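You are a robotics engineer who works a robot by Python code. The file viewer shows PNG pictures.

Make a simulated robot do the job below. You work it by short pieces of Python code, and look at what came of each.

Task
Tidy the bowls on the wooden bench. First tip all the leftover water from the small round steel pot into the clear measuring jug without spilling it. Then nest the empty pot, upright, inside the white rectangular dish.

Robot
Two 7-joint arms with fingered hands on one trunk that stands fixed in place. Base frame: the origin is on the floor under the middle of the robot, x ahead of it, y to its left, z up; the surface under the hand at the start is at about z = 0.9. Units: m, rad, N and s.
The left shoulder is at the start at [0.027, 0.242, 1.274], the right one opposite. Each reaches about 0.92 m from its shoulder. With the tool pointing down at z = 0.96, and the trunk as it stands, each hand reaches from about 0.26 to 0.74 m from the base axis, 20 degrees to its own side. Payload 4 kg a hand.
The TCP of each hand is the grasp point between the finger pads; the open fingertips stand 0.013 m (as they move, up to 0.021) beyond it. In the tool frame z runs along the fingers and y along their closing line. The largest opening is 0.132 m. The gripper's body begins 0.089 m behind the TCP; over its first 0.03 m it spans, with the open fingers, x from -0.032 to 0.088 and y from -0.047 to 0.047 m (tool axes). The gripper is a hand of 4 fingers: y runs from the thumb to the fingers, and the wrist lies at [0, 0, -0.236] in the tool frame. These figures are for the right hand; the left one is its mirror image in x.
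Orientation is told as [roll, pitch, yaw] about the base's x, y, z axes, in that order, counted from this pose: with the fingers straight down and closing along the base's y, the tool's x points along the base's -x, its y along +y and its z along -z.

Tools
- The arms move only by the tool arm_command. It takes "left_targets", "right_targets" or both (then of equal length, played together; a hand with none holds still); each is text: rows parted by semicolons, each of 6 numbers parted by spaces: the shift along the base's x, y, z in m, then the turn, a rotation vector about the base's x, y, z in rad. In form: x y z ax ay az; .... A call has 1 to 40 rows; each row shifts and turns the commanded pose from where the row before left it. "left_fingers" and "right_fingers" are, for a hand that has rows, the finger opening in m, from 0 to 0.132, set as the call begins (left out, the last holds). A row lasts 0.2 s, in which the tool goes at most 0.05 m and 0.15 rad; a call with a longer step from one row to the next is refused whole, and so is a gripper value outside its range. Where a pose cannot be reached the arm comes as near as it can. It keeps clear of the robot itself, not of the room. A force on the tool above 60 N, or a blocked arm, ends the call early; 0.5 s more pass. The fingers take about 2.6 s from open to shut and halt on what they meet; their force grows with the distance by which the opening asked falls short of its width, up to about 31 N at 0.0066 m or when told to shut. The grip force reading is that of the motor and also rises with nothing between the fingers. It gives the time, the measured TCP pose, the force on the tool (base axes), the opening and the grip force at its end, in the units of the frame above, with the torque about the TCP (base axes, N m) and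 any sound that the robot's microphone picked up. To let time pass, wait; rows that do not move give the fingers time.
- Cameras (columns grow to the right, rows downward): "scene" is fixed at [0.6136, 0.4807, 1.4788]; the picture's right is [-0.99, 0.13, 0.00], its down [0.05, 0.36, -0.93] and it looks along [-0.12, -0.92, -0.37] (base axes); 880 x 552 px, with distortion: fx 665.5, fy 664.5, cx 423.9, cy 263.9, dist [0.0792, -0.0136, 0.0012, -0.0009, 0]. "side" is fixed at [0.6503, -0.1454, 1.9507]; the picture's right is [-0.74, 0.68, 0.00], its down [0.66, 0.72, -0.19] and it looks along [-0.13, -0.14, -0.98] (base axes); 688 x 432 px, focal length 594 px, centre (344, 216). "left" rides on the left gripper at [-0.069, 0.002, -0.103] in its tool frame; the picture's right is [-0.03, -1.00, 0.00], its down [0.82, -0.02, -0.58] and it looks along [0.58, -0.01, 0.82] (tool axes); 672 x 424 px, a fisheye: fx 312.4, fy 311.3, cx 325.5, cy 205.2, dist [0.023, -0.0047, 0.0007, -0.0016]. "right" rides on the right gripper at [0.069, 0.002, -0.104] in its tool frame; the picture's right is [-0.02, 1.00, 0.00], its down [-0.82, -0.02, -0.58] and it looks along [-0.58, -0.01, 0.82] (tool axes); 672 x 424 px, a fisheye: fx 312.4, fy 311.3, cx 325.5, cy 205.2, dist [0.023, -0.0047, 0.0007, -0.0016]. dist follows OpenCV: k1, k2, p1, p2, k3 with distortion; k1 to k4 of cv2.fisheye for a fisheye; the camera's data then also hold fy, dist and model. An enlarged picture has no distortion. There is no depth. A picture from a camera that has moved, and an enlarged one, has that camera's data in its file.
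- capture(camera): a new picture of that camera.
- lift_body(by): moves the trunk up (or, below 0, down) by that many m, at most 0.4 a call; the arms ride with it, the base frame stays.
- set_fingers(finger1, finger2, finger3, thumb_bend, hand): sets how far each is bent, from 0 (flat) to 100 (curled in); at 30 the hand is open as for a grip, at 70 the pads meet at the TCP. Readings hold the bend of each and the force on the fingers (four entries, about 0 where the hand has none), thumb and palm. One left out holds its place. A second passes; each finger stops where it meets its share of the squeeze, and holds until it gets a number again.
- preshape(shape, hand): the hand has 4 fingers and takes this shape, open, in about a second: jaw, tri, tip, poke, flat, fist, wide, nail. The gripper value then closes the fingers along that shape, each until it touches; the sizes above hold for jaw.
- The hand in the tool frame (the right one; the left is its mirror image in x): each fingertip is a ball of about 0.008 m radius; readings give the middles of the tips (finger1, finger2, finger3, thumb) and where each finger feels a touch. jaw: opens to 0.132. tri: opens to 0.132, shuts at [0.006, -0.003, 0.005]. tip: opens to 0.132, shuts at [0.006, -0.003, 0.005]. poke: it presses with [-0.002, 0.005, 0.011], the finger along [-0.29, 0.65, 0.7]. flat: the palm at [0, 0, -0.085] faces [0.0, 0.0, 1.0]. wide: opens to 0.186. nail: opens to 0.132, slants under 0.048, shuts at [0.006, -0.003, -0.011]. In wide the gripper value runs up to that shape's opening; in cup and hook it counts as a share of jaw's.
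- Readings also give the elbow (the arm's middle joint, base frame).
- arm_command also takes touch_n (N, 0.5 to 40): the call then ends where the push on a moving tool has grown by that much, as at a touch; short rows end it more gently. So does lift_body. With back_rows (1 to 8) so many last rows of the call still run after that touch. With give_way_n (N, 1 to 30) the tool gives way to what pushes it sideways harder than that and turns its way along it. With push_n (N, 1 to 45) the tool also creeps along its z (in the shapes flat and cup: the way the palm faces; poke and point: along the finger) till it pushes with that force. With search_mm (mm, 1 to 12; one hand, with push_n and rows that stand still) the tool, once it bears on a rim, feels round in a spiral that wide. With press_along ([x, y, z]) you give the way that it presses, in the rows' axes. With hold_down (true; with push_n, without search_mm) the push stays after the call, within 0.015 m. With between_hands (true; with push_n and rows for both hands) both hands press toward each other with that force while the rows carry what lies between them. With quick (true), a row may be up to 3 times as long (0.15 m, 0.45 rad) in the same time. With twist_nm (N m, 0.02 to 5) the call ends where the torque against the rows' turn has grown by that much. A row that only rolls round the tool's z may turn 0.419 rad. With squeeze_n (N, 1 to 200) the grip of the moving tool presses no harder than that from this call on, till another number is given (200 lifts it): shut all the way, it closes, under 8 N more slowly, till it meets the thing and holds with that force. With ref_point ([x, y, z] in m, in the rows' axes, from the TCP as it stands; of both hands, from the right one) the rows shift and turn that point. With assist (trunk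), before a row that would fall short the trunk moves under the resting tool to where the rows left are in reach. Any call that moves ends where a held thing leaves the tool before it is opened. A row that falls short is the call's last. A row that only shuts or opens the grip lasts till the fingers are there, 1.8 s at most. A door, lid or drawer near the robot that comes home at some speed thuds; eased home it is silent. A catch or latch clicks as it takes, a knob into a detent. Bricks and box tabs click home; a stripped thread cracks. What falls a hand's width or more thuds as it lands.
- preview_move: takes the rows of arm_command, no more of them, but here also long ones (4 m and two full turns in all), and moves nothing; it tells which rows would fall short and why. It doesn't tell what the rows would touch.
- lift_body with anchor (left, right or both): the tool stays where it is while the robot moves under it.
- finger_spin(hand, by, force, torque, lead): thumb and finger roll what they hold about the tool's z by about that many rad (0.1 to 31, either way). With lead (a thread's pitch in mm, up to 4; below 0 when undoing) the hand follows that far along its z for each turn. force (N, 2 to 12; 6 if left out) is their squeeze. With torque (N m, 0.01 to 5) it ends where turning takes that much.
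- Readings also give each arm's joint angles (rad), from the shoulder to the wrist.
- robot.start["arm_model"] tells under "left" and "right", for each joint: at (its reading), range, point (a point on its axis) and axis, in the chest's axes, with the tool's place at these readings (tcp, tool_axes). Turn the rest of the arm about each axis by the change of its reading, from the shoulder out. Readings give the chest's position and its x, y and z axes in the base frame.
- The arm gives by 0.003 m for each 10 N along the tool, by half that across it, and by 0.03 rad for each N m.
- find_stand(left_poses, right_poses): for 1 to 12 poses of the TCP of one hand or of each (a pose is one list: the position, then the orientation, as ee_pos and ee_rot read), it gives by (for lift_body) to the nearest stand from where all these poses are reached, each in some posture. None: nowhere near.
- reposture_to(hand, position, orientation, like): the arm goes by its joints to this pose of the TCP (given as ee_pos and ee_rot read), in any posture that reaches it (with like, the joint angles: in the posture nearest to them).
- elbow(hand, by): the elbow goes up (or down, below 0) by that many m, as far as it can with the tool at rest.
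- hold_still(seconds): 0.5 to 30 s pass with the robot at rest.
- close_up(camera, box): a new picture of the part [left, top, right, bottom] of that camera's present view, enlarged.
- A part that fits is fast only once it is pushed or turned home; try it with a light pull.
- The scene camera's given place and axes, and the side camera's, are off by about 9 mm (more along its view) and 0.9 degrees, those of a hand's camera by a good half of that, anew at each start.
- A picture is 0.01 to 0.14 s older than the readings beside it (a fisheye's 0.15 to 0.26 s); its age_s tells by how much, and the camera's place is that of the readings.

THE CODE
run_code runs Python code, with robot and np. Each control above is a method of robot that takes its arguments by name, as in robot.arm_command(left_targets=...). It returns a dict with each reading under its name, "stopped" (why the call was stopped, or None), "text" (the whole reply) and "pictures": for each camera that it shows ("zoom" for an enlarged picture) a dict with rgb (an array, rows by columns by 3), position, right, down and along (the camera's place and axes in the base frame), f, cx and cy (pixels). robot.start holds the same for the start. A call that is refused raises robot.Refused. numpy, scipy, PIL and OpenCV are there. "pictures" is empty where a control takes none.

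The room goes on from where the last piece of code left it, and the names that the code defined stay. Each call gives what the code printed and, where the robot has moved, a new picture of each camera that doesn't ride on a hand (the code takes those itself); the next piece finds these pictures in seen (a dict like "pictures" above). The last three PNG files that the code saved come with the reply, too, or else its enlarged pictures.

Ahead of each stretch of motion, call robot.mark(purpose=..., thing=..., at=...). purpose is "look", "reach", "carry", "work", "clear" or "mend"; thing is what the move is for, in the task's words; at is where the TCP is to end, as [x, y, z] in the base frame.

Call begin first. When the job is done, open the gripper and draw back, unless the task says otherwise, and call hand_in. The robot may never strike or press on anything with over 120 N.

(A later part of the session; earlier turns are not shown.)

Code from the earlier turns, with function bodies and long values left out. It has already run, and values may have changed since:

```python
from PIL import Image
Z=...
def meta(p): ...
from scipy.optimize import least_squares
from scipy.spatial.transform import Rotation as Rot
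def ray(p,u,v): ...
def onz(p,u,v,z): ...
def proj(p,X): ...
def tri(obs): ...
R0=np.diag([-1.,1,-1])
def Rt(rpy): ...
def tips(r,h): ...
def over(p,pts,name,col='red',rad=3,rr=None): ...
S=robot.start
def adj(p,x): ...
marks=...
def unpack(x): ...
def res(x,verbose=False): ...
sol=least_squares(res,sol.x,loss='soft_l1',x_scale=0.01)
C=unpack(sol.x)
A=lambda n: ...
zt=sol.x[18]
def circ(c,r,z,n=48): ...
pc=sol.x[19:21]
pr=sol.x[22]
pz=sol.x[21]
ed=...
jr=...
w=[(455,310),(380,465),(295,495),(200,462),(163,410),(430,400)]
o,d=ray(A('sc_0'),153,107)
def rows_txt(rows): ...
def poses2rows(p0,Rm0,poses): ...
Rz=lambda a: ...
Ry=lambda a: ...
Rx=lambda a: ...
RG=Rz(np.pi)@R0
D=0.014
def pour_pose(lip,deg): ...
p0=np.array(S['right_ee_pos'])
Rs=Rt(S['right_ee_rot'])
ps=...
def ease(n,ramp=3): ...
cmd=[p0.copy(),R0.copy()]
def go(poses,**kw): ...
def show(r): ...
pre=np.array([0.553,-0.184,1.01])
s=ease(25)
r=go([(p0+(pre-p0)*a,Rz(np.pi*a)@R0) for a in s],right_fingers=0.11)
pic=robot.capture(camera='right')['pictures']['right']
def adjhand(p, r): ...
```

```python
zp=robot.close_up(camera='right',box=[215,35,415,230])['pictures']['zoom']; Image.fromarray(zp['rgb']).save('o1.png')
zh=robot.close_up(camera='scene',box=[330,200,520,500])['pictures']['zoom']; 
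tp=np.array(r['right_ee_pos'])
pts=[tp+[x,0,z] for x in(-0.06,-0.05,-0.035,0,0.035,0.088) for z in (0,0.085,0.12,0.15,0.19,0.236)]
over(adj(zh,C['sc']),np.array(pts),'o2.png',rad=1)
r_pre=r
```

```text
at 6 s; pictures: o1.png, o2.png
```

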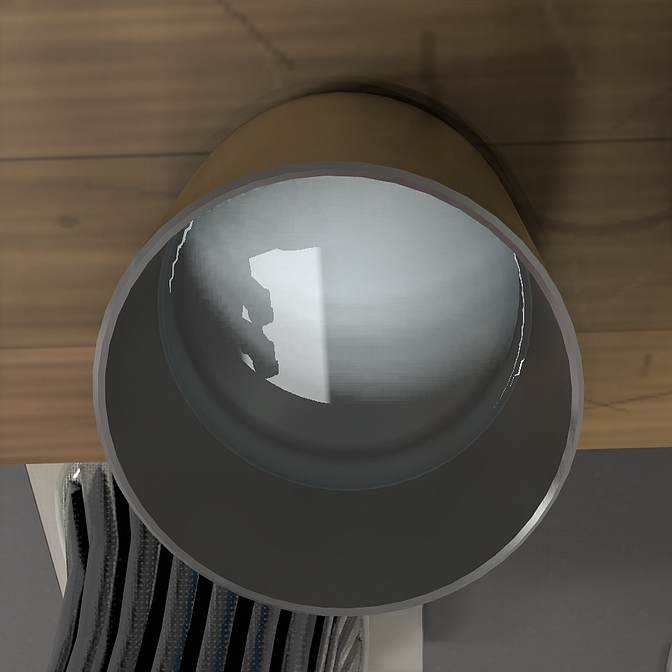

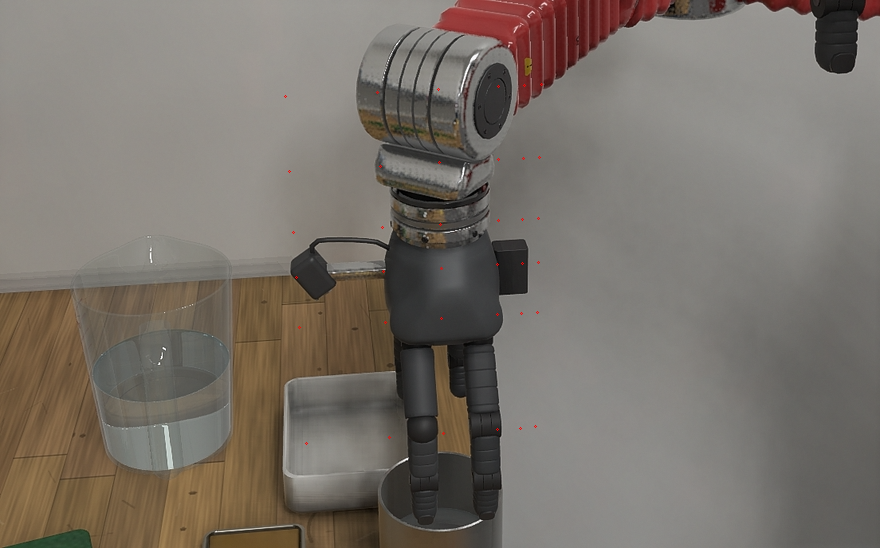

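```python
rp=[(345,161),(584,400),(340,616),(93,400),(190,205),(500,222),(520,548),(160,547),(120,285),(560,300)]
for nm,cam in(('cal',adjhand(zp,r)),('raw',zp)):
  for z in (0.966,0.9686,0.971):
    P=np.array([onz(cam,u,v,z)[:2] for u,v in rp])
    s_=least_squares(lambda q:np.linalg.norm(P-q[:2],axis=1)-q[2],[*P.mean(0),0.04]); print(nm,z,s_.x,np.abs(s_.fun).max().round(4))
print(robot.preview_move(right_targets='0 0 -0.055 0 0 0')['text'])
```

```text
cal 0.966 [ 0.5481 -0.184   0.0428] 0.0006
cal 0.9686 [ 0.5493 -0.1841  0.042 ] 0.0006
cal 0.971 [ 0.5505 -0.1843  0.0413] 0.0005
raw 0.966 [ 0.5492 -0.1788  0.0432] 0.0006
raw 0.9686 [ 0.5504 -0.1789  0.0425] 0.0005
raw 0.971 [ 0.5516 -0.1791  0.0418] 0.0005
every row is in reach
right fingertips at the last pose, as now bent (base frame): [[0.57, -0.247, 0.951], [0.534, -0.247, 0.951], [0.534, -0.121, 0.951], [0.57, -0.121, 0.952]]
at 6 s; pictures: scene, side
```

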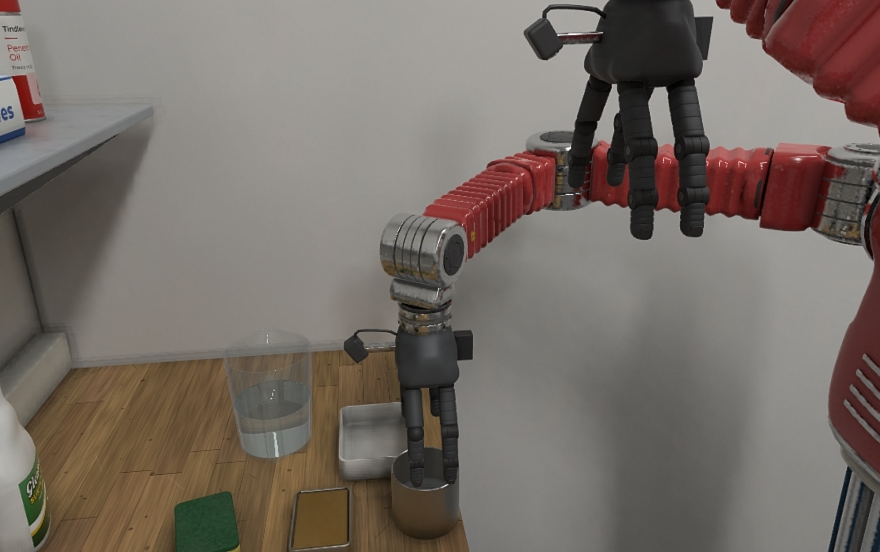

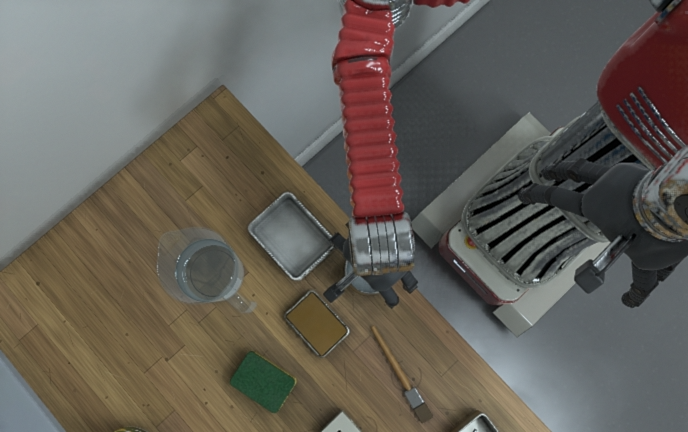

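```python
a0=cmd[0].copy(); g=np.array([0.5535,-0.1838,0.951])
r=go([(a0+(g-a0)*a,RG) for a in ease(6,2)])
r=robot.arm_command(right_targets='0 0 0 0 0 0',right_fingers=0.0,squeeze_n=22); show(r)
pic=robot.capture(camera='right')['pictures']['right']; Image.fromarray(pic['rgb']).save('o1.png')
zh=robot.close_up(camera='scene',box=[330,380,520,552])['pictures']['zoom']; Image.fromarray(zh['rgb']).save('o2.png')
```

```text
max step 0.0134 0.0 6
stopped None t 7.6
  right_ee_pos [0.55, -0.1857, 0.9522]
  right_ee_rot [0.001, -0.003, 3.138]
  right_ft_force [0.7, -1.0, 0.1]
  right_moment [0.03, 0.0, -0.01]
  right_finger_gap 0.1086
  right_finger_force 0.1
  right_shape jaw
  right_bend [37.0, 37.0, 37.0, 38.0]
  right_finger forces [0.1, 0.1, 0.1, 0.1, 0.1, 0.0]
  right_fingertips [[0.0181, 0.0633, 0.0065], [-0.0186, 0.064, 0.006], [-0.0185, -0.0633, 0.0064], [0.0187, -0.0631, 0.0056]]
  right_joint angles [1.522, 0.62, -1.682, 1.536, -1.628, 1.415, -0.644]
  right_elbow [0.3332, -0.4244, 1.2437]
  chest position [0.0086, 0.0003, 1.2683]
["right joints allow a turn about the tool's z of: [3.665, -2.269]"]
stopped None t 10.1
  right_ee_pos [0.55, -0.1856, 0.9524]
  right_ee_rot [0.001, -0.003, 3.138]
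  right_ft_force [-0.9, 0.3, -0.9]
  right_mean force [-0.07, 0.2, -0.19]
  right_moment [0.06, 0.0, 0.02]
  right_finger_gap 0.0671
  right_finger_force 22.1
  right_shape jaw
  right_bend [50.0, 52.0, 51.0, 49.0]
  right_finger forces [16.3, 16.5, 16.5, 0.0, 15.8, 0.0]
  right_fingertips [[0.018, 0.0426, 0.0045], [-0.0178, 0.0387, 0.0052], [-0.0183, -0.0401, 0.0051], [0.0194, -0.0432, 0.005]]
  right_touch [[0.016, 0.037, 0.0042], [-0.0161, 0.0341, 0.0051], [-0.0161, -0.0355, 0.0052], [0.0162, -0.0393, 0.0047]]
  right_joint angles [1.522, 0.621, -1.682, 1.538, -1.628, 1.415, -0.644]
  right_elbow [0.3332, -0.4244, 1.2437]
  chest position [0.0086, 0.0003, 1.2683]
["right joints allow a turn about the tool's z of: [3.665, -2.269]"]
at 10 s; pictures: scene, side, o1.png, o2.png
```

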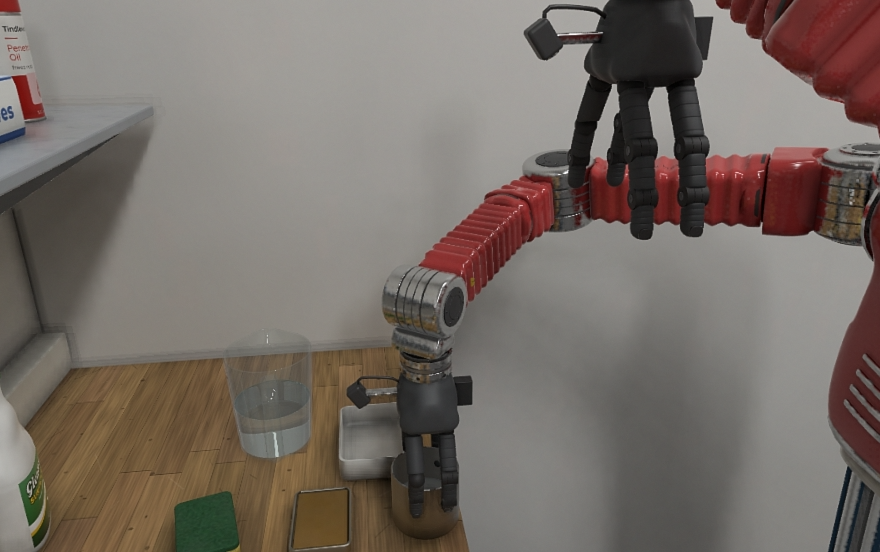

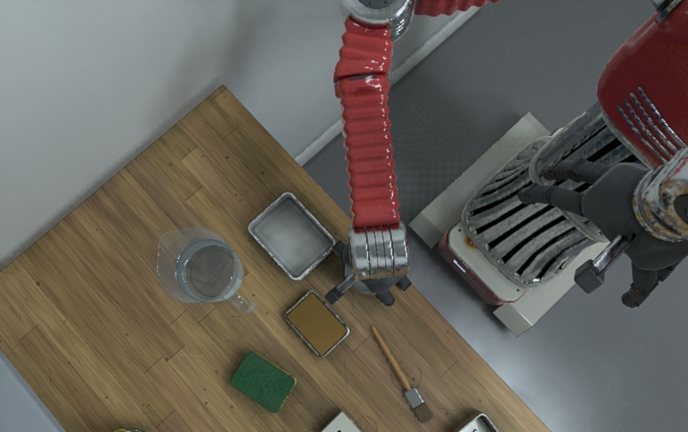

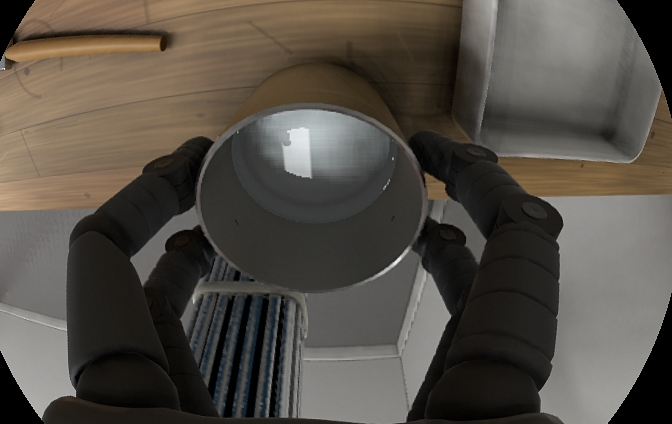

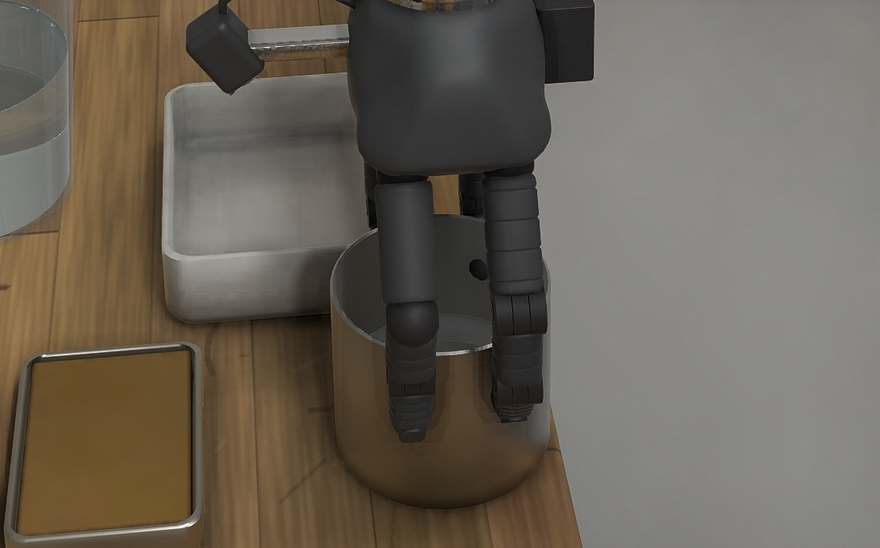

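```python
from scipy.interpolate import PchipInterpolator as PI
r_grip=r
off=np.array([0.002,0.0008,-0.0005])   # my commanded pose minus where the tool really stands
LIP=np.array([-0.037,-0.001,-0.017]); JC=np.array([0.753,-0.3665]); JZ=1.042
def tcp_for(lip,deg):
    Rm=Ry(-np.radians(deg))@RG; return np.array(lip)-Rm@LIP,Rm
t=np.linspace(0,2*np.pi,48,endpoint=False)
potpts=np.array([[0.0038+0.041*np.cos(a),-0.001+0.041*np.sin(a),z] for a in t for z in np.linspace(-0.017,0.053,15)])
def box(x0,x1,y0,y1,z0,z1): return np.array([[x,y,z] for x in np.linspace(x0,x1,5) for y in np.linspace(y0,y1,9) for z in np.linspace(z0,z1,9)])
handpts=np.vstack([box(-0.036,0.036,-0.047,0.047,-0.19,-0.082),box(-0.055,-0.03,-0.025,0.025,-0.137,-0.10),box(-0.03,0.03,-0.07,0.07,-0.085,0.013),box(-0.05,0.05,-0.05,0.05,-0.28,-0.19)])
def clear(p,Rm,pts):
    W=p+pts@Rm.T; rr=np.linalg.norm(W[:,:2]-JC,axis=1)
    return np.hypot(rr-0.059,np.maximum(0,W[:,2]-JZ)).min()
lipk={35:(0.748,1.120),45:(0.756,1.110),50:(0.757,1.104),60:(0.758,1.094),70:(0.758,1.084),80:(0.758,1.076),90:(0.758,1.073),100:(0.757,1.076),110:(0.754,1.083)}
LP=PI(list(lipk),np.array(list(lipk.values())))
def ppose(deg):
    x,z=LP(deg); return tcp_for((x,JC[1],z),deg)
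pe,_=ppose(35)
g0=cmd[0]-off
K=np.array([[*g0,0],[g0[0]+0.002,g0[1]-0.003,0.995,0],[0.575,-0.225,1.065,0],[0.63,-0.295,1.118,2],[0.705,-0.35,1.132,15],[*pe,35]])
dl=np.r_[0,np.cumsum(np.linalg.norm(np.diff(K[:,:3],axis=0),axis=1))]; CP=PI(dl/dl[-1],K)
carry=[(CP(a)[:3],Ry(-np.radians(CP(a)[3]))@RG) for a in ease(24,6)]
degs=35+np.cumsum([1.5,3,3.5,3]+[2.4]*18+[3,3.5,4,4,3.5,2,0.8]); print(degs)
pour=[ppose(min(d,110)) for d in degs]
for p,Rm in carry+pour[::2]:
    print(p,round(np.degrees(np.arctan2(Rm[0,2],-Rm[2,2]))),'pot %.3f hand %.3f'%(clear(p,Rm,potpts),clear(p,Rm,handpts)),'reach %.3f'%np.linalg.norm(p+Rm@[0,0,-0.236]-[0.027,-0.242,1.27]))
allp=[(p+off,Rm) for p,Rm in carry+pour[::2]]
print(robot.preview_move(right_targets=rows_txt(poses2rows(cmd[0],cmd[1],allp)))['text'])
```

```text
[ 36.5  39.5  43.   46.   48.4  50.8  53.2  55.6  58.   60.4  62.8  65.2  67.6  70.   72.4  74.8  77.2  79.6  82.   84.4  86.8  89.2  92.2  95.7
  99.7 103.7 107.2 109.2 110. ]
[ 0.5515 -0.1846  0.9542] 0 pot 0.169 hand 0.146 reach 0.534
[ 0.5516 -0.1848  0.9607] 0 pot 0.169 hand 0.146 reach 0.533
[ 0.552  -0.1853  0.9709] 0 pot 0.169 hand 0.145 reach 0.532
[ 0.5527 -0.1864  0.9845] 0 pot 0.167 hand 0.144 reach 0.531
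[ 0.5541 -0.1886  1.0009] 0 pot 0.165 hand 0.141 reach 0.531
[ 0.5579 -0.1954  1.0205] 0 pot 0.157 hand 0.135 reach 0.533
[ 0.564  -0.2065  1.0403] 0 pot 0.146 hand 0.124 reach 0.538
[ 0.5714 -0.2192  1.0579] 0 pot 0.132 hand 0.111 reach 0.545
[ 0.5794 -0.2318  1.0726] 0 pot 0.117 hand 0.100 reach 0.554
[ 0.5894 -0.2462  1.0866] 0 pot 0.100 hand 0.089 reach 0.564
[ 0.6011 -0.2621  1.0993] 1 pot 0.081 hand 0.081 reach 0.576
[ 0.6142 -0.2781  1.1098] 1 pot 0.063 hand 0.075 reach 0.588
[ 0.6281 -0.2931  1.1173] 2 pot 0.047 hand 0.073 reach 0.601
[ 0.6431 -0.3076  1.1223] 3 pot 0.035 hand 0.072 reach 0.613
[ 0.6601 -0.3226  1.1267] 6 pot 0.035 hand 0.075 reach 0.621
[ 0.6785 -0.3364  1.1301] 10 pot 0.037 hand 0.076 reach 0.626
[ 0.6978 -0.3471  1.1318] 14 pot 0.034 hand 0.074 reach 0.631
[ 0.7175 -0.3542  1.132 ] 18 pot 0.028 hand 0.069 reach 0.635
[ 0.7373 -0.3599  1.1316] 22 pot 0.035 hand 0.066 reach 0.638
[ 0.7544 -0.3638  1.1307] 26 pot 0.039 hand 0.064 reach 0.639
[ 0.7683 -0.366   1.1296] 30 pot 0.036 hand 0.062 reach 0.639
[ 0.7787 -0.367   1.1285] 33 pot 0.032 hand 0.060 reach 0.640
[ 0.7853 -0.3674  1.1277] 34 pot 0.029 hand 0.058 reach 0.640
[ 0.7881 -0.3675  1.1273] 35 pot 0.027 hand 0.057 reach 0.640
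[ 0.7896 -0.3675  1.127 ] 36 pot 0.026 hand 0.057 reach 0.636
[ 0.7938 -0.3675  1.125 ] 43 pot 0.021 hand 0.053 reach 0.619
[ 0.794  -0.3675  1.1223] 48 pot 0.018 hand 0.049 reach 0.604
[ 0.7932 -0.3675  1.1201] 53 pot 0.017 hand 0.046 reach 0.591
[ 0.792  -0.3675  1.1183] 58 pot 0.017 hand 0.044 reach 0.579
[ 0.79   -0.3675  1.1163] 63 pot 0.019 hand 0.042 reach 0.569
[ 0.7878 -0.3675  1.114 ] 68 pot 0.020 hand 0.039 reach 0.561
[ 0.7854 -0.3675  1.1119] 72 pot 0.021 hand 0.038 reach 0.555
[ 0.7828 -0.3675  1.11  ] 77 pot 0.023 hand 0.036 reach 0.551
[ 0.78   -0.3675  1.1094] 82 pot 0.025 hand 0.034 reach 0.549
[ 0.777  -0.3675  1.1094] 87 pot 0.028 hand 0.027 reach 0.550
[ 0.7735 -0.3675  1.1108] 92 pot 0.033 hand 0.021 reach 0.552
[ 0.7676 -0.3675  1.1152] 100 pot 0.042 hand 0.016 reach 0.558
[ 0.7604 -0.3675  1.121 ] 107 pot 0.054 hand 0.013 reach 0.567
[ 0.7573 -0.3675  1.1236] 110 pot 0.058 hand 0.012 reach 0.571
every row is in reach
right fingertips at the last pose, as now bent (base frame): [[0.757, -0.409, 1.144], [0.769, -0.406, 1.11], [0.769, -0.327, 1.11], [0.756, -0.324, 1.145]]
at 10 s; pictures: scene, side
```

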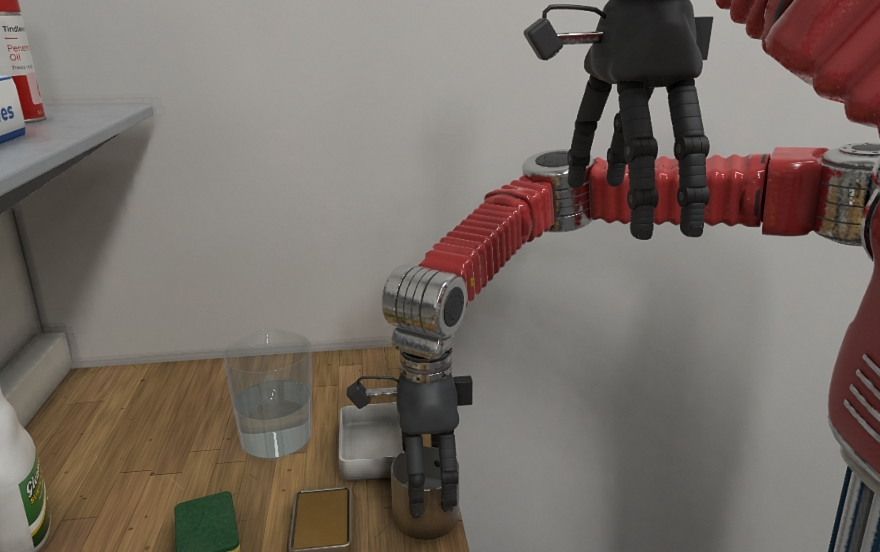

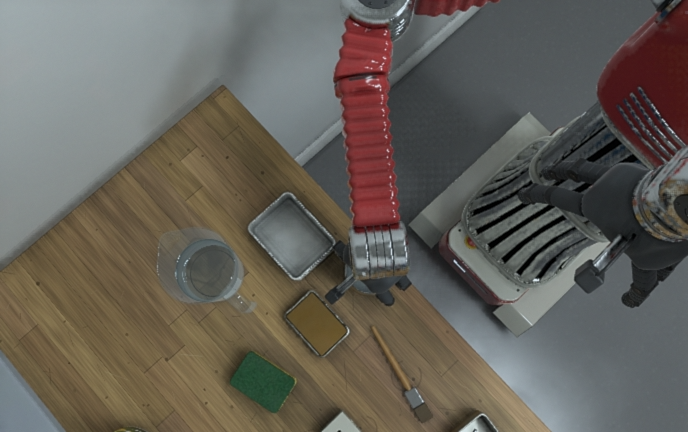

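```python
robot.mark(purpose='carry',thing='small round steel pot',at=pe.tolist())
r=go([(p+off,Rm) for p,Rm in carry])
def potworld(r):
    Rm=Rt(r['right_ee_rot']); p=np.array(r['right_ee_pos'])
    ring=lambda z:np.array([[0.0038+0.041*np.cos(a),-0.001+0.041*np.sin(a),z] for a in t])
    return p+np.vstack([ring(-0.017),ring(0.053)])@Rm.T, p+Rm@LIP
W,l=potworld(r); print('lip',l)
pic=robot.capture(camera='right')['pictures']['right']
over(adjhand(pic,r),np.vstack([W[:48],circ(JC,0.059,JZ)]),'o1.png',rad=1)
zh=robot.close_up(camera='scene',box=[150,200,430,470])['pictures']['zoom']
over(adj(zh,C['sc']),np.vstack([W,circ(JC,0.059,JZ)]),'o2.png',rad=1)
```

```text
max step 0.0235 0.079 24
stopped None t 15.4
  right_ee_pos [0.7895, -0.3672, 1.129]
  right_ee_rot [0.003, 0.607, -3.142]
  right_ft_force [-0.4, 0.3, -3.4]
  right_moment [-0.04, 0.04, 0.02]
  right_finger_gap 0.0664
  right_finger_force 21.9
  right_shape jaw
  right_bend [50.0, 52.0, 51.0, 49.0]
  right_finger forces [20.6, 20.0, 20.2, 0.0, 19.2, 0.0]
  right_fingertips [[0.018, 0.0426, 0.0045], [-0.0174, 0.0377, 0.0054], [-0.0183, -0.0401, 0.0051], [0.0194, -0.0432, 0.005]]
  right_touch [[0.0168, 0.0372, 0.0047], [-0.0164, 0.0341, 0.0045], [-0.0165, -0.0354, 0.0044], [0.0166, -0.0387, 0.0056]]
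  right_joint angles [1.641, 0.623, -1.508, 0.894, -1.777, 1.079, -1.262]
  right_elbow [0.3309, -0.4218, 1.2937]
  chest position [0.0091, -0.0006, 1.2808]
["right joints allow a turn about the tool's z of: [4.363, -1.745]"]
lip [ 0.7494 -0.3661  1.1219]
at 16 s; pictures: scene, side, o1.png, o2.png
```

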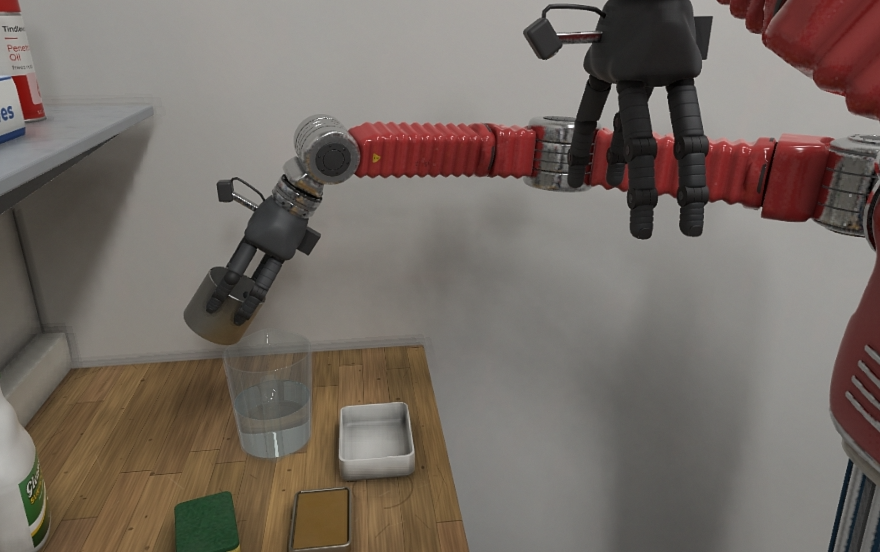

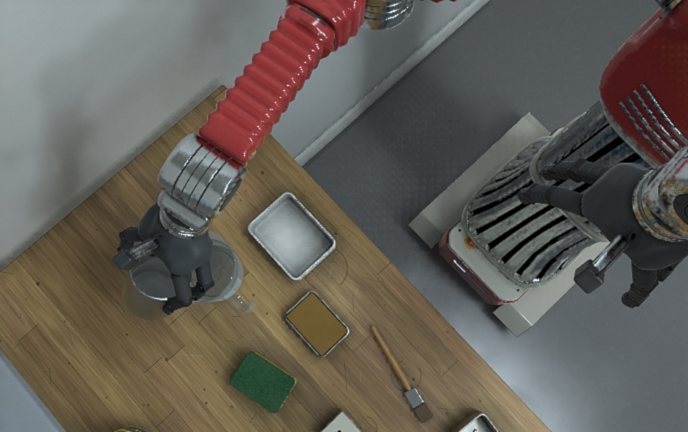

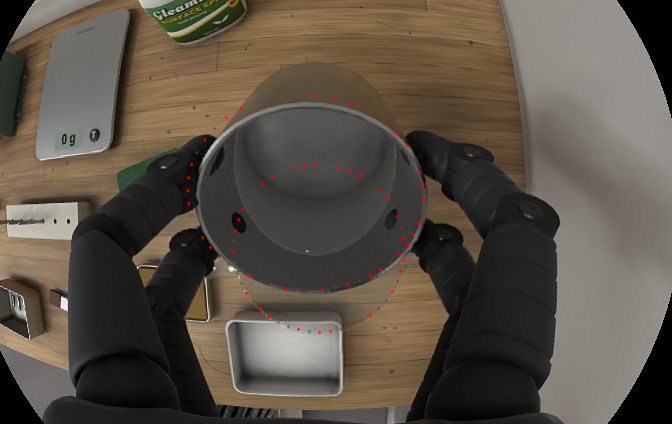

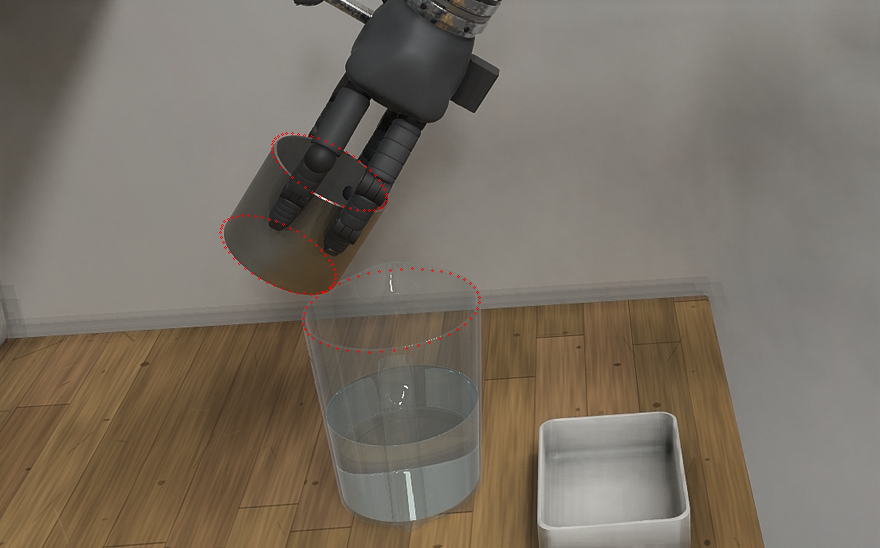

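```python
M=S['arm_model']['right']
def fk(q,r):
    Tm=np.eye(4); el=None
    for i in range(7):
        Ri=Rot.from_rotvec(np.array(M['axis'][i])*(q[i]-M['at'][i])).as_matrix(); pt=np.array(M['point'][i])
        if i==3: el=Tm[:3,:3]@pt+Tm[:3,3]
        Ti=np.eye(4);Ti[:3,:3]=Ri;Ti[:3,3]=pt-Ri@pt; Tm=Tm@Ti
    Cx=np.array(r['chest axes']).T; cp=np.array(r['chest position'])
    return cp+Cx@(Tm[:3,:3]@M['tcp']+Tm[:3,3]),Cx@Tm[:3,:3]@np.array(M['tool_axes']).T,cp+Cx@el
q=np.array(r['right_joint angles']); print(fk(q,r))
lipk={35:(0.748,1.120),45:(0.755,1.110),50:(0.756,1.104),60:(0.757,1.094),70:(0.757,1.084),80:(0.757,1.077),90:(0.757,1.076),100:(0.756,1.081),110:(0.753,1.089)}
LP=PI(list(lipk),np.array(list(lipk.values())))
pour=[ppose(min(d,110)) for d in degs]
lo,hi=np.array(M['range']).T
for d,(p,Rm) in zip(degs,pour):
    def f(x):
        a,b,_=fk(x,r); return np.r_[(a-p)*100,Rot.from_matrix(b@Rm.T).as_rotvec()*30,(x-q)*0.1]
    q=least_squares(f,q,bounds=(lo,hi)).x; print(round(d),q.round(2),fk(q,r)[2])
print(robot.preview_move(right_targets=rows_txt(poses2rows(cmd[0],cmd[1],[(p+off,Rm) for p,Rm in pour])))['text'])
```

```text
(array([ 0.7892, -0.3678,  1.1324]), array([[ 0.8205, -0.0017,  0.5716],
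       [ 0.0006, -1.    , -0.0038],
       [ 0.5716,  0.0034, -0.8205]]), array([ 0.3326, -0.4242,  1.2972]))
36 [ 1.63  0.65 -1.51  0.94 -1.8   1.04 -1.23] [ 0.3282 -0.4318  1.2926]
40 [ 1.61  0.68 -1.51  1.   -1.84  0.98 -1.18] [ 0.3223 -0.4411  1.2885]
43 [ 1.6   0.71 -1.52  1.07 -1.9   0.92 -1.12] [ 0.3151 -0.4514  1.2835]
46 [ 1.58  0.74 -1.52  1.13 -1.95  0.87 -1.06] [ 0.3088 -0.4599  1.279 ]
48 [ 1.57  0.77 -1.52  1.17 -2.01  0.83 -1.01] [ 0.3037 -0.4662  1.2751]
51 [ 1.55  0.79 -1.53  1.21 -2.07  0.79 -0.96] [ 0.2988 -0.472   1.271 ]
53 [ 1.53  0.81 -1.52  1.24 -2.13  0.75 -0.9 ] [ 0.2941 -0.4772  1.2666]
56 [ 1.51  0.83 -1.52  1.28 -2.2   0.71 -0.84] [ 0.2896 -0.4819  1.2619]
58 [ 1.49  0.84 -1.51  1.31 -2.28  0.68 -0.78] [ 0.2852 -0.4861  1.2565]
60 [ 1.46  0.86 -1.49  1.33 -2.36  0.66 -0.72] [ 0.2809 -0.4899  1.2505]
63 [ 1.43  0.87 -1.47  1.36 -2.45  0.63 -0.65] [ 0.2767 -0.4932  1.2436]
65 [ 1.4   0.88 -1.45  1.38 -2.55  0.61 -0.59] [ 0.2726 -0.4959  1.2359]
68 [ 1.36  0.89 -1.42  1.4  -2.64  0.59 -0.52] [ 0.2686 -0.4981  1.2275]
70 [ 1.31  0.89 -1.38  1.42 -2.74  0.57 -0.46] [ 0.2646 -0.4997  1.2185]
72 [ 1.26  0.9  -1.34  1.43 -2.84  0.56 -0.4 ] [ 0.2607 -0.5008  1.209 ]
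75 [ 0.98  0.82 -0.9   1.44 -2.86  0.59 -0.68] [ 0.2501 -0.4848  1.1472]
77 [ 0.77  0.67 -0.53  1.45 -2.86  0.61 -0.99] [ 0.2427 -0.4496  1.089 ]
80 [ 0.68  0.54 -0.32  1.45 -2.86  0.6  -1.2 ] [ 0.2389 -0.4173  1.0558]
82 [ 0.64  0.47 -0.21  1.45 -2.86  0.56 -1.32] [ 0.2358 -0.3969  1.0388]
84 [ 0.61  0.43 -0.16  1.45 -2.86  0.52 -1.38] [ 0.2325 -0.3847  1.0288]
87 [ 0.59  0.4  -0.12  1.45 -2.86  0.47 -1.42] [ 0.2292 -0.3769  1.0219]
89 [ 0.57  0.38 -0.1   1.45 -2.86  0.41 -1.45] [ 0.2258 -0.3717  1.0168]
92 [ 0.56  0.37 -0.09  1.44 -2.86  0.34 -1.47] [ 0.222  -0.3672  1.0119]
96 [ 0.54  0.35 -0.08  1.43 -2.86  0.25 -1.49] [ 0.2183 -0.3636  1.0076]
100 [ 0.53  0.35 -0.07  1.41 -2.86  0.15 -1.5 ] [ 0.2149 -0.3606  1.004 ]
104 [ 0.52  0.34 -0.07  1.39 -2.86  0.05 -1.5 ] [ 0.2124 -0.3582  1.0014]
107 [ 0.51  0.33 -0.07  1.36 -2.86 -0.04 -1.51] [ 0.211  -0.3565  0.9997]
109 [ 0.51  0.33 -0.07  1.35 -2.86 -0.09 -1.51] [ 0.2106 -0.3556  0.9991]
110 [ 0.51  0.33 -0.07  1.34 -2.86 -0.11 -1.51] [ 0.2105 -0.3553  0.9989]
every row is in reach
right fingertips at the last pose, as now bent (base frame): [[0.756, -0.409, 1.15], [0.768, -0.405, 1.116], [0.768, -0.327, 1.116], [0.755, -0.324, 1.151]]
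at 16 s; pictures: scene, side
```

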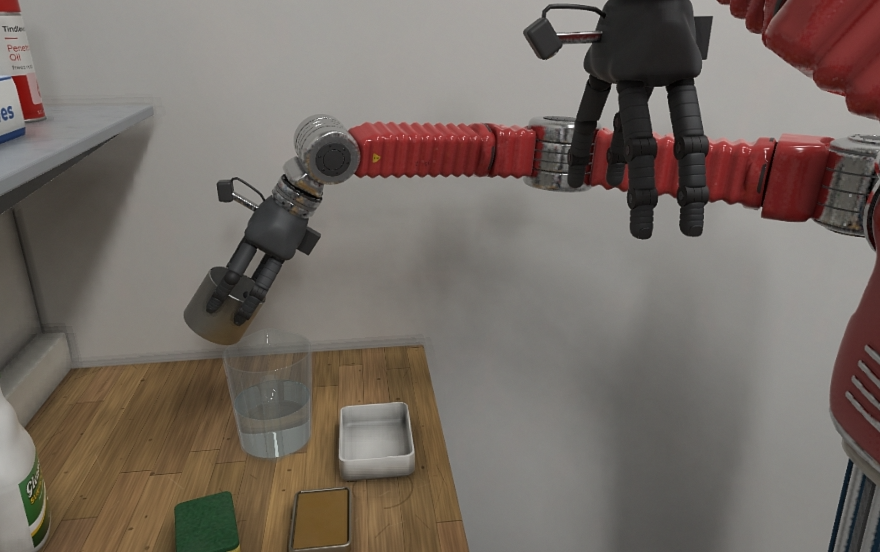

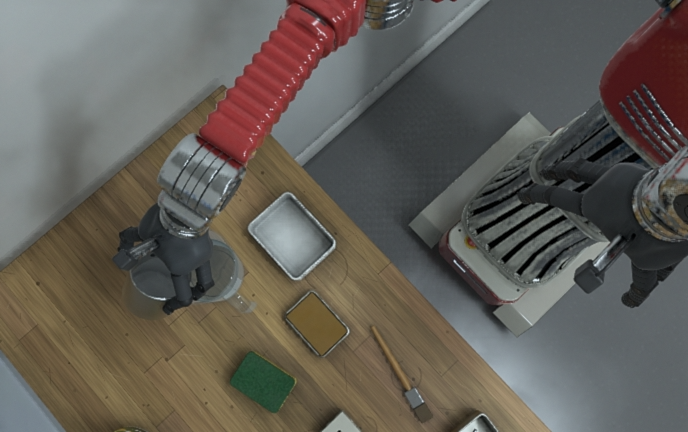

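```python
def ppose2(deg,psi):
    x,z=LP(deg); Rm=Rz(np.radians(psi))@Ry(-np.radians(deg))@RG
    lip=np.r_[JC+(x-JC[0])*np.array([np.cos(np.radians(psi)),np.sin(np.radians(psi))]),z]
    return lip-Rm@LIP,Rm
def sim(poses,q0,verbose=False,w=np.ones(7)):
    q=np.array(q0);Q=[q];E=[]
    for p,Rm in poses:
        def f(x):
            a,b,_=fk(x,r); return np.r_[(a-p)*100,Rot.from_matrix(b@Rm.T).as_rotvec()*30,(x-q)*0.1*w]
        q=least_squares(f,q,bounds=(lo,hi)).x; Q.append(q);E.append(fk(q,r)[2])
        if verbose: print(q.round(2),E[-1])
    Q=np.array(Q);E=np.array(E); return np.abs(np.diff(Q,axis=0)).max(0).round(2),Q[-1].round(2),np.minimum(Q-lo,hi-Q).min().round(2),E[:,1].min().round(3),E[-1]
def mk(psi):
    return [ppose2(min(d,110),psi*np.interp(d,[35,65],[0,1])) for d in degs]
for psi in (-15,10,14,17,20,23,26,30):
    print(psi,*sim(mk(psi),r['right_joint angles']))
```

```text
-15 [0.41 0.23 0.77 0.07 0.09 0.09 0.63] [ 1.82  0.29 -2.57  1.32 -2.86  1.44  0.9 ] 0.0 -0.479 [ 0.3689 -0.3272  1.3331]
10 [0.09 0.04 0.14 0.06 0.1  0.08 0.09] [ 0.56  0.54 -0.3   1.27 -2.86 -0.24 -1.21] 0.0 -0.507 [ 0.2106 -0.4176  1.0326]
14 [0.07 0.04 0.09 0.06 0.09 0.08 0.06] [ 0.61  0.62 -0.41  1.23 -2.82 -0.31 -1.14] 0.04 -0.509 [ 0.2137 -0.4379  1.0506]
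17 [0.07 0.04 0.08 0.06 0.08 0.09 0.05] [ 0.74  0.76 -0.74  1.2  -2.37 -0.44 -1.35] 0.49 -0.51 [ 0.2217 -0.4719  1.0921]
20 [0.11 0.33 0.49 0.06 0.45 0.33 0.17] [ 0.61  0.13  0.41  1.27 -1.57  0.75 -3.  ] 0.0 -0.511 [ 0.2446 -0.3016  1.0068]
23 [0.07 0.29 0.44 0.06 0.4  0.29 0.13] [ 0.64  0.14  0.44  1.24 -1.57  0.83 -3.  ] 0.0 -0.505 [ 0.2506 -0.3038  1.0122]
26 [0.06 0.23 0.38 0.05 0.33 0.23 0.13] [ 0.66  0.14  0.47  1.2  -1.57  0.9  -3.  ] 0.0 -0.5 [ 0.2567 -0.3067  1.0181]
30 [0.06 0.23 0.41 0.05 0.36 0.23 0.14] [ 0.7   0.15  0.5   1.15 -1.57  0.99 -3.  ] 0.0 -0.493 [ 0.2648 -0.3116  1.0265]
at 16 s; pictures: none, as the robot has not moved
```

```python
pour=mk(14)
print(min(clear(p,Rm,potpts) for p,Rm in pour),min(clear(p,Rm,handpts) for p,Rm in pour))
pl=[(p+off,Rm) for p,Rm in pour]; pl+=[pl[-1]]*8
pv=robot.preview_move(right_targets=rows_txt(poses2rows(cmd[0],cmd[1],pl)))['text']; print(pv)
assert 'every row is in reach' in pv
robot.mark(purpose='work',thing='tip the leftover water from the steel pot into the clear measuring jug',at=pour[-1][0].tolist())
r=go(pl)
W,l=potworld(r); print('lip',l)
pic=robot.capture(camera='right')['pictures']['right']; Image.fromarray(pic['rgb']).save('o1.png')
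zh=robot.close_up(camera='scene',box=[170,220,470,490])['pictures']['zoom']; Image.fromarray(zh['rgb']).save('o2.png')
zp=robot.close_up(camera='right',box=[185,70,440,320])['pictures']['zoom']; Image.fromarray(zp['rgb']).save('o3.png')
```

```text
0.016561526862977006 0.012956810282934881
every row is in reach
right fingertips at the last pose, as now bent (base frame): [[0.766, -0.407, 1.15], [0.777, -0.4, 1.116], [0.758, -0.325, 1.116], [0.745, -0.325, 1.151]]
max step 0.005 0.07 37
stopped None t 24.0
  right_ee_pos [0.7591, -0.3641, 1.1317]
  right_ee_rot [3.137, 1.225, 0.241]
  right_ft_force [-0.1, -0.1, -2.0]
  right_mean force [-0.21, -0.31, -1.5]
  right_moment [-0.01, 0.03, 0.01]
  right_finger_gap 0.0659
  right_finger_force 22.1
  right_shape jaw
  right_bend [50.0, 52.0, 51.0, 48.0]
  right_finger forces [21.7, 21.4, 22.1, 0.0, 23.1, 0.1]
  right_fingertips [[0.0176, 0.0406, 0.0053], [-0.0174, 0.0377, 0.0054], [-0.0183, -0.0401, 0.0051], [0.0186, -0.0432, 0.0046]]
  right_touch [[0.0159, 0.0362, 0.0052], [-0.0167, 0.0335, 0.0051], [-0.016, -0.0362, 0.0048], [0.0173, -0.0392, 0.0043]]
  right_joint angles [0.658, 0.684, -0.548, 1.234, -2.515, -0.337, -1.347]
  right_elbow [0.2188, -0.4537, 1.0718]
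  chest position [0.0088, -0.0006, 1.2809]
["right joints allow a turn about the tool's z of: [4.712, -1.92]"]
lip [ 0.7555 -0.364   1.0911]
at 24 s; pictures: scene, side, o1.png, o2.png, o3.png
```

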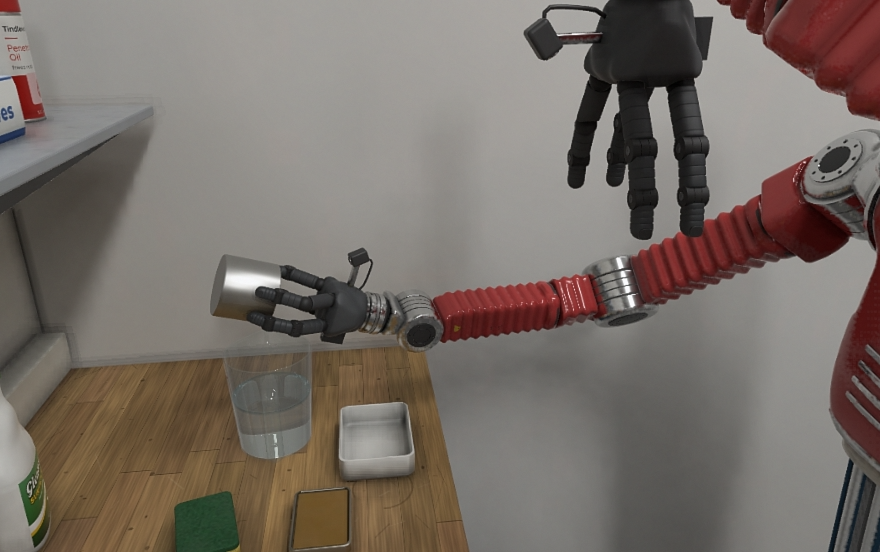

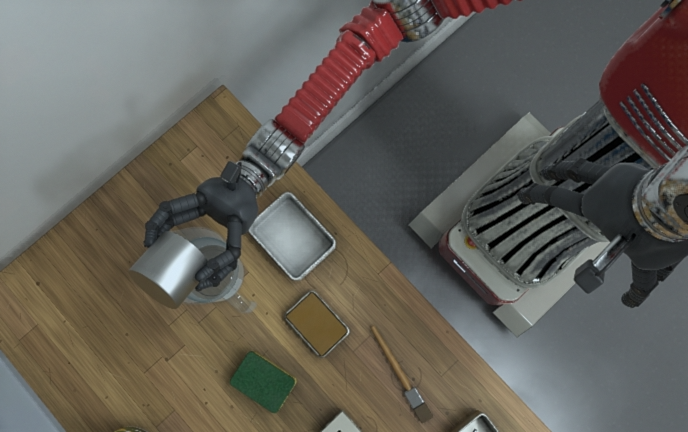

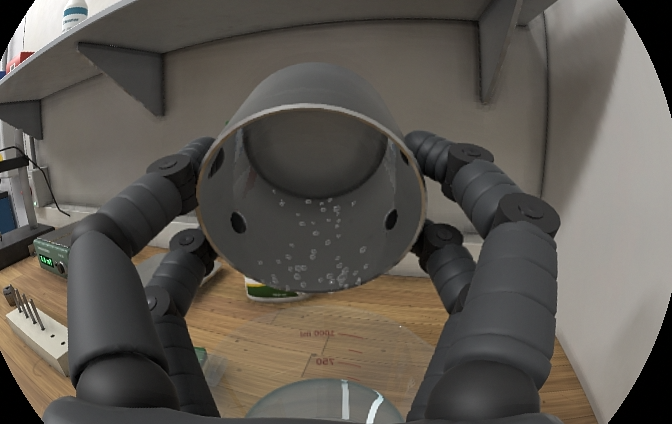

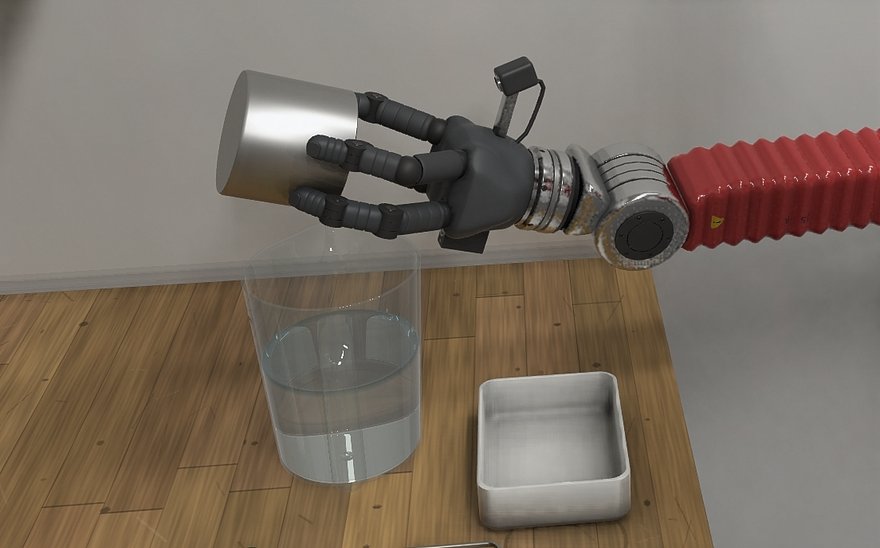

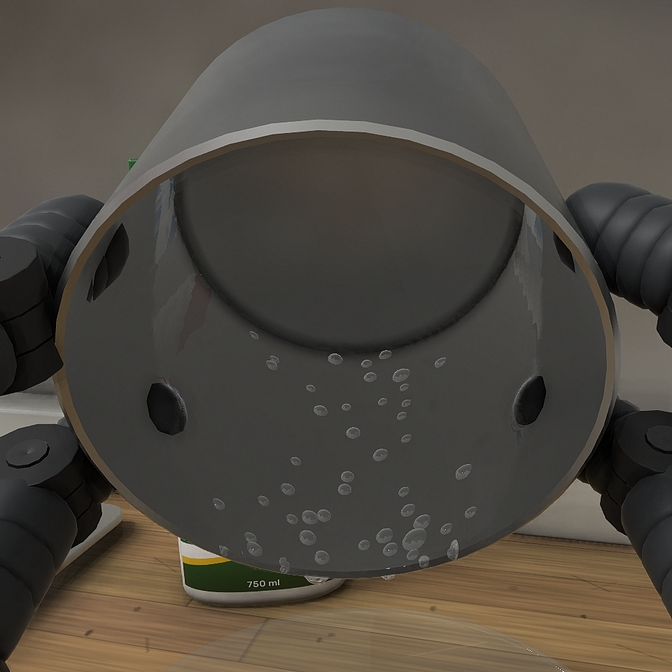

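```python
pe2=np.array([0.6062,-0.3215,1.003])
def pz_(d): return 14*np.interp(d,[35,65],[0,1])
keys=[]
for d in (110,100,90,80,70,60,50,40):
    p,Rm=ppose2(d,pz_(d)); p=p+[0,0,np.interp(d,[40,70,90,110],[0.010,0.012,0.010,0])]
    keys.append([*p,d,pz_(d)])
keys+=[[0.765,-0.362,1.138,29,0],[0.715,-0.35,1.136,17,0],[0.655,-0.334,1.118,6,0],[0.618,-0.324,1.07,1,0],[0.607,-0.3217,1.03,0,0],[*pe2,0,0]]
K=np.array(keys)
dl=np.r_[0,np.cumsum(np.hypot(np.linalg.norm(np.diff(K[:,:3],axis=0),axis=1)/0.024,np.diff(K[:,3])/6.5))]; BP=PI(dl/dl[-1],K); print(dl[-1])
back=[(BP(a)[:3],Rz(np.radians(BP(a)[4]))@Ry(-np.radians(BP(a)[3]))@RG) for a in ease(28,4)]
for p,Rm in back: print(p,'pot %.3f hand %.3f'%(clear(p,Rm,potpts),clear(p,Rm,handpts)))
print(sim(back,r['right_joint angles'],True))
bl=[(p+off,Rm) for p,Rm in back]
print(robot.preview_move(right_targets=rows_txt(poses2rows(cmd[0],cmd[1],bl)))['text'])
```

```text
24.548141784045388
[ 0.7576 -0.3664  1.129 ] pot 0.063 hand 0.014
[ 0.7604 -0.3657  1.1278] pot 0.060 hand 0.015
[ 0.7644 -0.3647  1.1261] pot 0.055 hand 0.018
[ 0.7693 -0.3635  1.1243] pot 0.049 hand 0.025
[ 0.7738 -0.3623  1.123 ] pot 0.044 hand 0.033
[ 0.7777 -0.3614  1.1217] pot 0.038 hand 0.043
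[ 0.7813 -0.3604  1.1221] pot 0.034 hand 0.048
[ 0.7847 -0.3596  1.1248] pot 0.032 hand 0.050
[ 0.788  -0.3597  1.1274] pot 0.030 hand 0.053
[ 0.7906 -0.3603  1.1297] pot 0.028 hand 0.055
[ 0.7926 -0.3623  1.1317] pot 0.028 hand 0.058
[ 0.7923 -0.3648  1.1344] pot 0.030 hand 0.062
[ 0.7905 -0.3658  1.1365] pot 0.034 hand 0.066
[ 0.7771 -0.3639  1.1377] pot 0.040 hand 0.069
[ 0.7607 -0.3612  1.138 ] pot 0.043 hand 0.071
[ 0.7435 -0.3573  1.1375] pot 0.041 hand 0.072
[ 0.7249 -0.3525  1.1366] pot 0.034 hand 0.073
[ 0.7062 -0.3478  1.135 ] pot 0.034 hand 0.074
[ 0.6864 -0.3425  1.1307] pot 0.036 hand 0.076
[ 0.667  -0.3373  1.1238] pot 0.032 hand 0.072
[ 0.6501 -0.3327  1.1148] pot 0.024 hand 0.064
[ 0.6344 -0.3283  1.0984] pot 0.020 hand 0.054
[ 0.6214 -0.3248  1.0774] pot 0.034 hand 0.048
[ 0.6126 -0.3228  1.0558] pot 0.043 hand 0.052
[ 0.6073 -0.3218  1.0337] pot 0.049 hand 0.057
[ 0.6065 -0.3216  1.0176] pot 0.050 hand 0.058
[ 0.6062 -0.3215  1.0073] pot 0.050 hand 0.058
[ 0.6062 -0.3215  1.003 ] pot 0.050 hand 0.058
[ 0.65  0.69 -0.55  1.24 -2.51 -0.32 -1.35] [ 0.2151 -0.4548  1.0675]
[ 0.66  0.7  -0.55  1.26 -2.51 -0.26 -1.34] [ 0.2148 -0.4586  1.0711]
[ 0.68  0.72 -0.57  1.29 -2.5  -0.16 -1.33] [ 0.2153 -0.4646  1.078 ]
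[ 0.71  0.76 -0.6   1.33 -2.47 -0.03 -1.31] [ 0.2179 -0.4733  1.0904]
[ 0.78  0.8  -0.67  1.36 -2.43  0.11 -1.29] [ 0.2233 -0.483   1.1086]
[ 0.86  0.83 -0.76  1.37 -2.35  0.23 -1.3 ] [ 0.231  -0.4907  1.1295]
[ 0.95  0.85 -0.82  1.36 -2.24  0.36 -1.35] [ 0.2407 -0.4934  1.1483]
[ 1.04  0.84 -0.86  1.33 -2.15  0.51 -1.4 ] [ 0.2526 -0.491   1.1644]
[ 1.11  0.82 -0.89  1.3  -2.13  0.66 -1.41] [ 0.2667 -0.484   1.1784]
[ 1.19  0.78 -0.92  1.25 -2.13  0.81 -1.38] [ 0.2824 -0.4733  1.1926]
[ 1.27  0.73 -0.94  1.18 -2.14  0.96 -1.35] [ 0.2992 -0.4592  1.2079]
[ 1.34  0.67 -0.97  1.08 -2.14  1.09 -1.33] [ 0.3158 -0.4421  1.2248]
[ 1.41  0.61 -0.99  0.97 -2.13  1.21 -1.34] [ 0.3308 -0.423   1.2416]
[ 1.45  0.58 -1.01  0.93 -2.11  1.31 -1.33] [ 0.3367 -0.4148  1.2523]
[ 1.47  0.57 -1.01  0.91 -2.09  1.41 -1.33] [ 0.3392 -0.4114  1.2591]
[ 1.48  0.57 -1.02  0.92 -2.06  1.5  -1.32] [ 0.3401 -0.4102  1.2632]
[ 1.49  0.57 -1.03  0.94 -2.04  1.58 -1.31] [ 0.3395 -0.4115  1.2649]
[ 1.49  0.58 -1.03  0.97 -2.01  1.66 -1.28] [ 0.3384 -0.4135  1.2651]
[ 1.48  0.59 -1.03  1.01 -1.99  1.73 -1.25] [ 0.3364 -0.4168  1.2628]
[ 1.47  0.6  -1.03  1.05 -1.96  1.78 -1.22] [ 0.3336 -0.4212  1.2581]
[ 1.44  0.62 -1.03  1.11 -1.94  1.82 -1.18] [ 0.33   -0.4262  1.2517]
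[ 1.41  0.64 -1.03  1.16 -1.92  1.84 -1.15] [ 0.3252 -0.4321  1.2413]
[ 1.37  0.66 -1.04  1.21 -1.9   1.84 -1.12] [ 0.3197 -0.4376  1.2293]
[ 1.32  0.67 -1.04  1.25 -1.9   1.82 -1.1 ] [ 0.3144 -0.442   1.2178]
[ 1.28  0.68 -1.05  1.27 -1.91  1.8  -1.09] [ 0.3099 -0.4447  1.2072]
[ 1.26  0.68 -1.05  1.27 -1.91  1.77 -1.09] [ 0.3076 -0.4451  1.2001]
[ 1.24  0.68 -1.06  1.26 -1.92  1.75 -1.09] [ 0.3063 -0.445   1.1957]
[ 1.24  0.68 -1.06  1.26 -1.92  1.74 -1.09] [ 0.3059 -0.4449  1.1939]
(array([0.09, 0.06, 0.09, 0.12, 0.1 , 0.15, 0.06]), array([ 1.24,  0.68, -1.06,  1.26, -1.92,  1.74, -1.09]), np.float64(0.17), np.float64(-0.493), array([ 0.3059, -0.4449,  1.1939]))
every row is in reach
right fingertips at the last pose, as now bent (base frame): [[0.625, -0.362, 1.0], [0.589, -0.359, 1.0], [0.589, -0.281, 1.0], [0.625, -0.278, 1.0]]
at 24 s; pictures: scene, side
```

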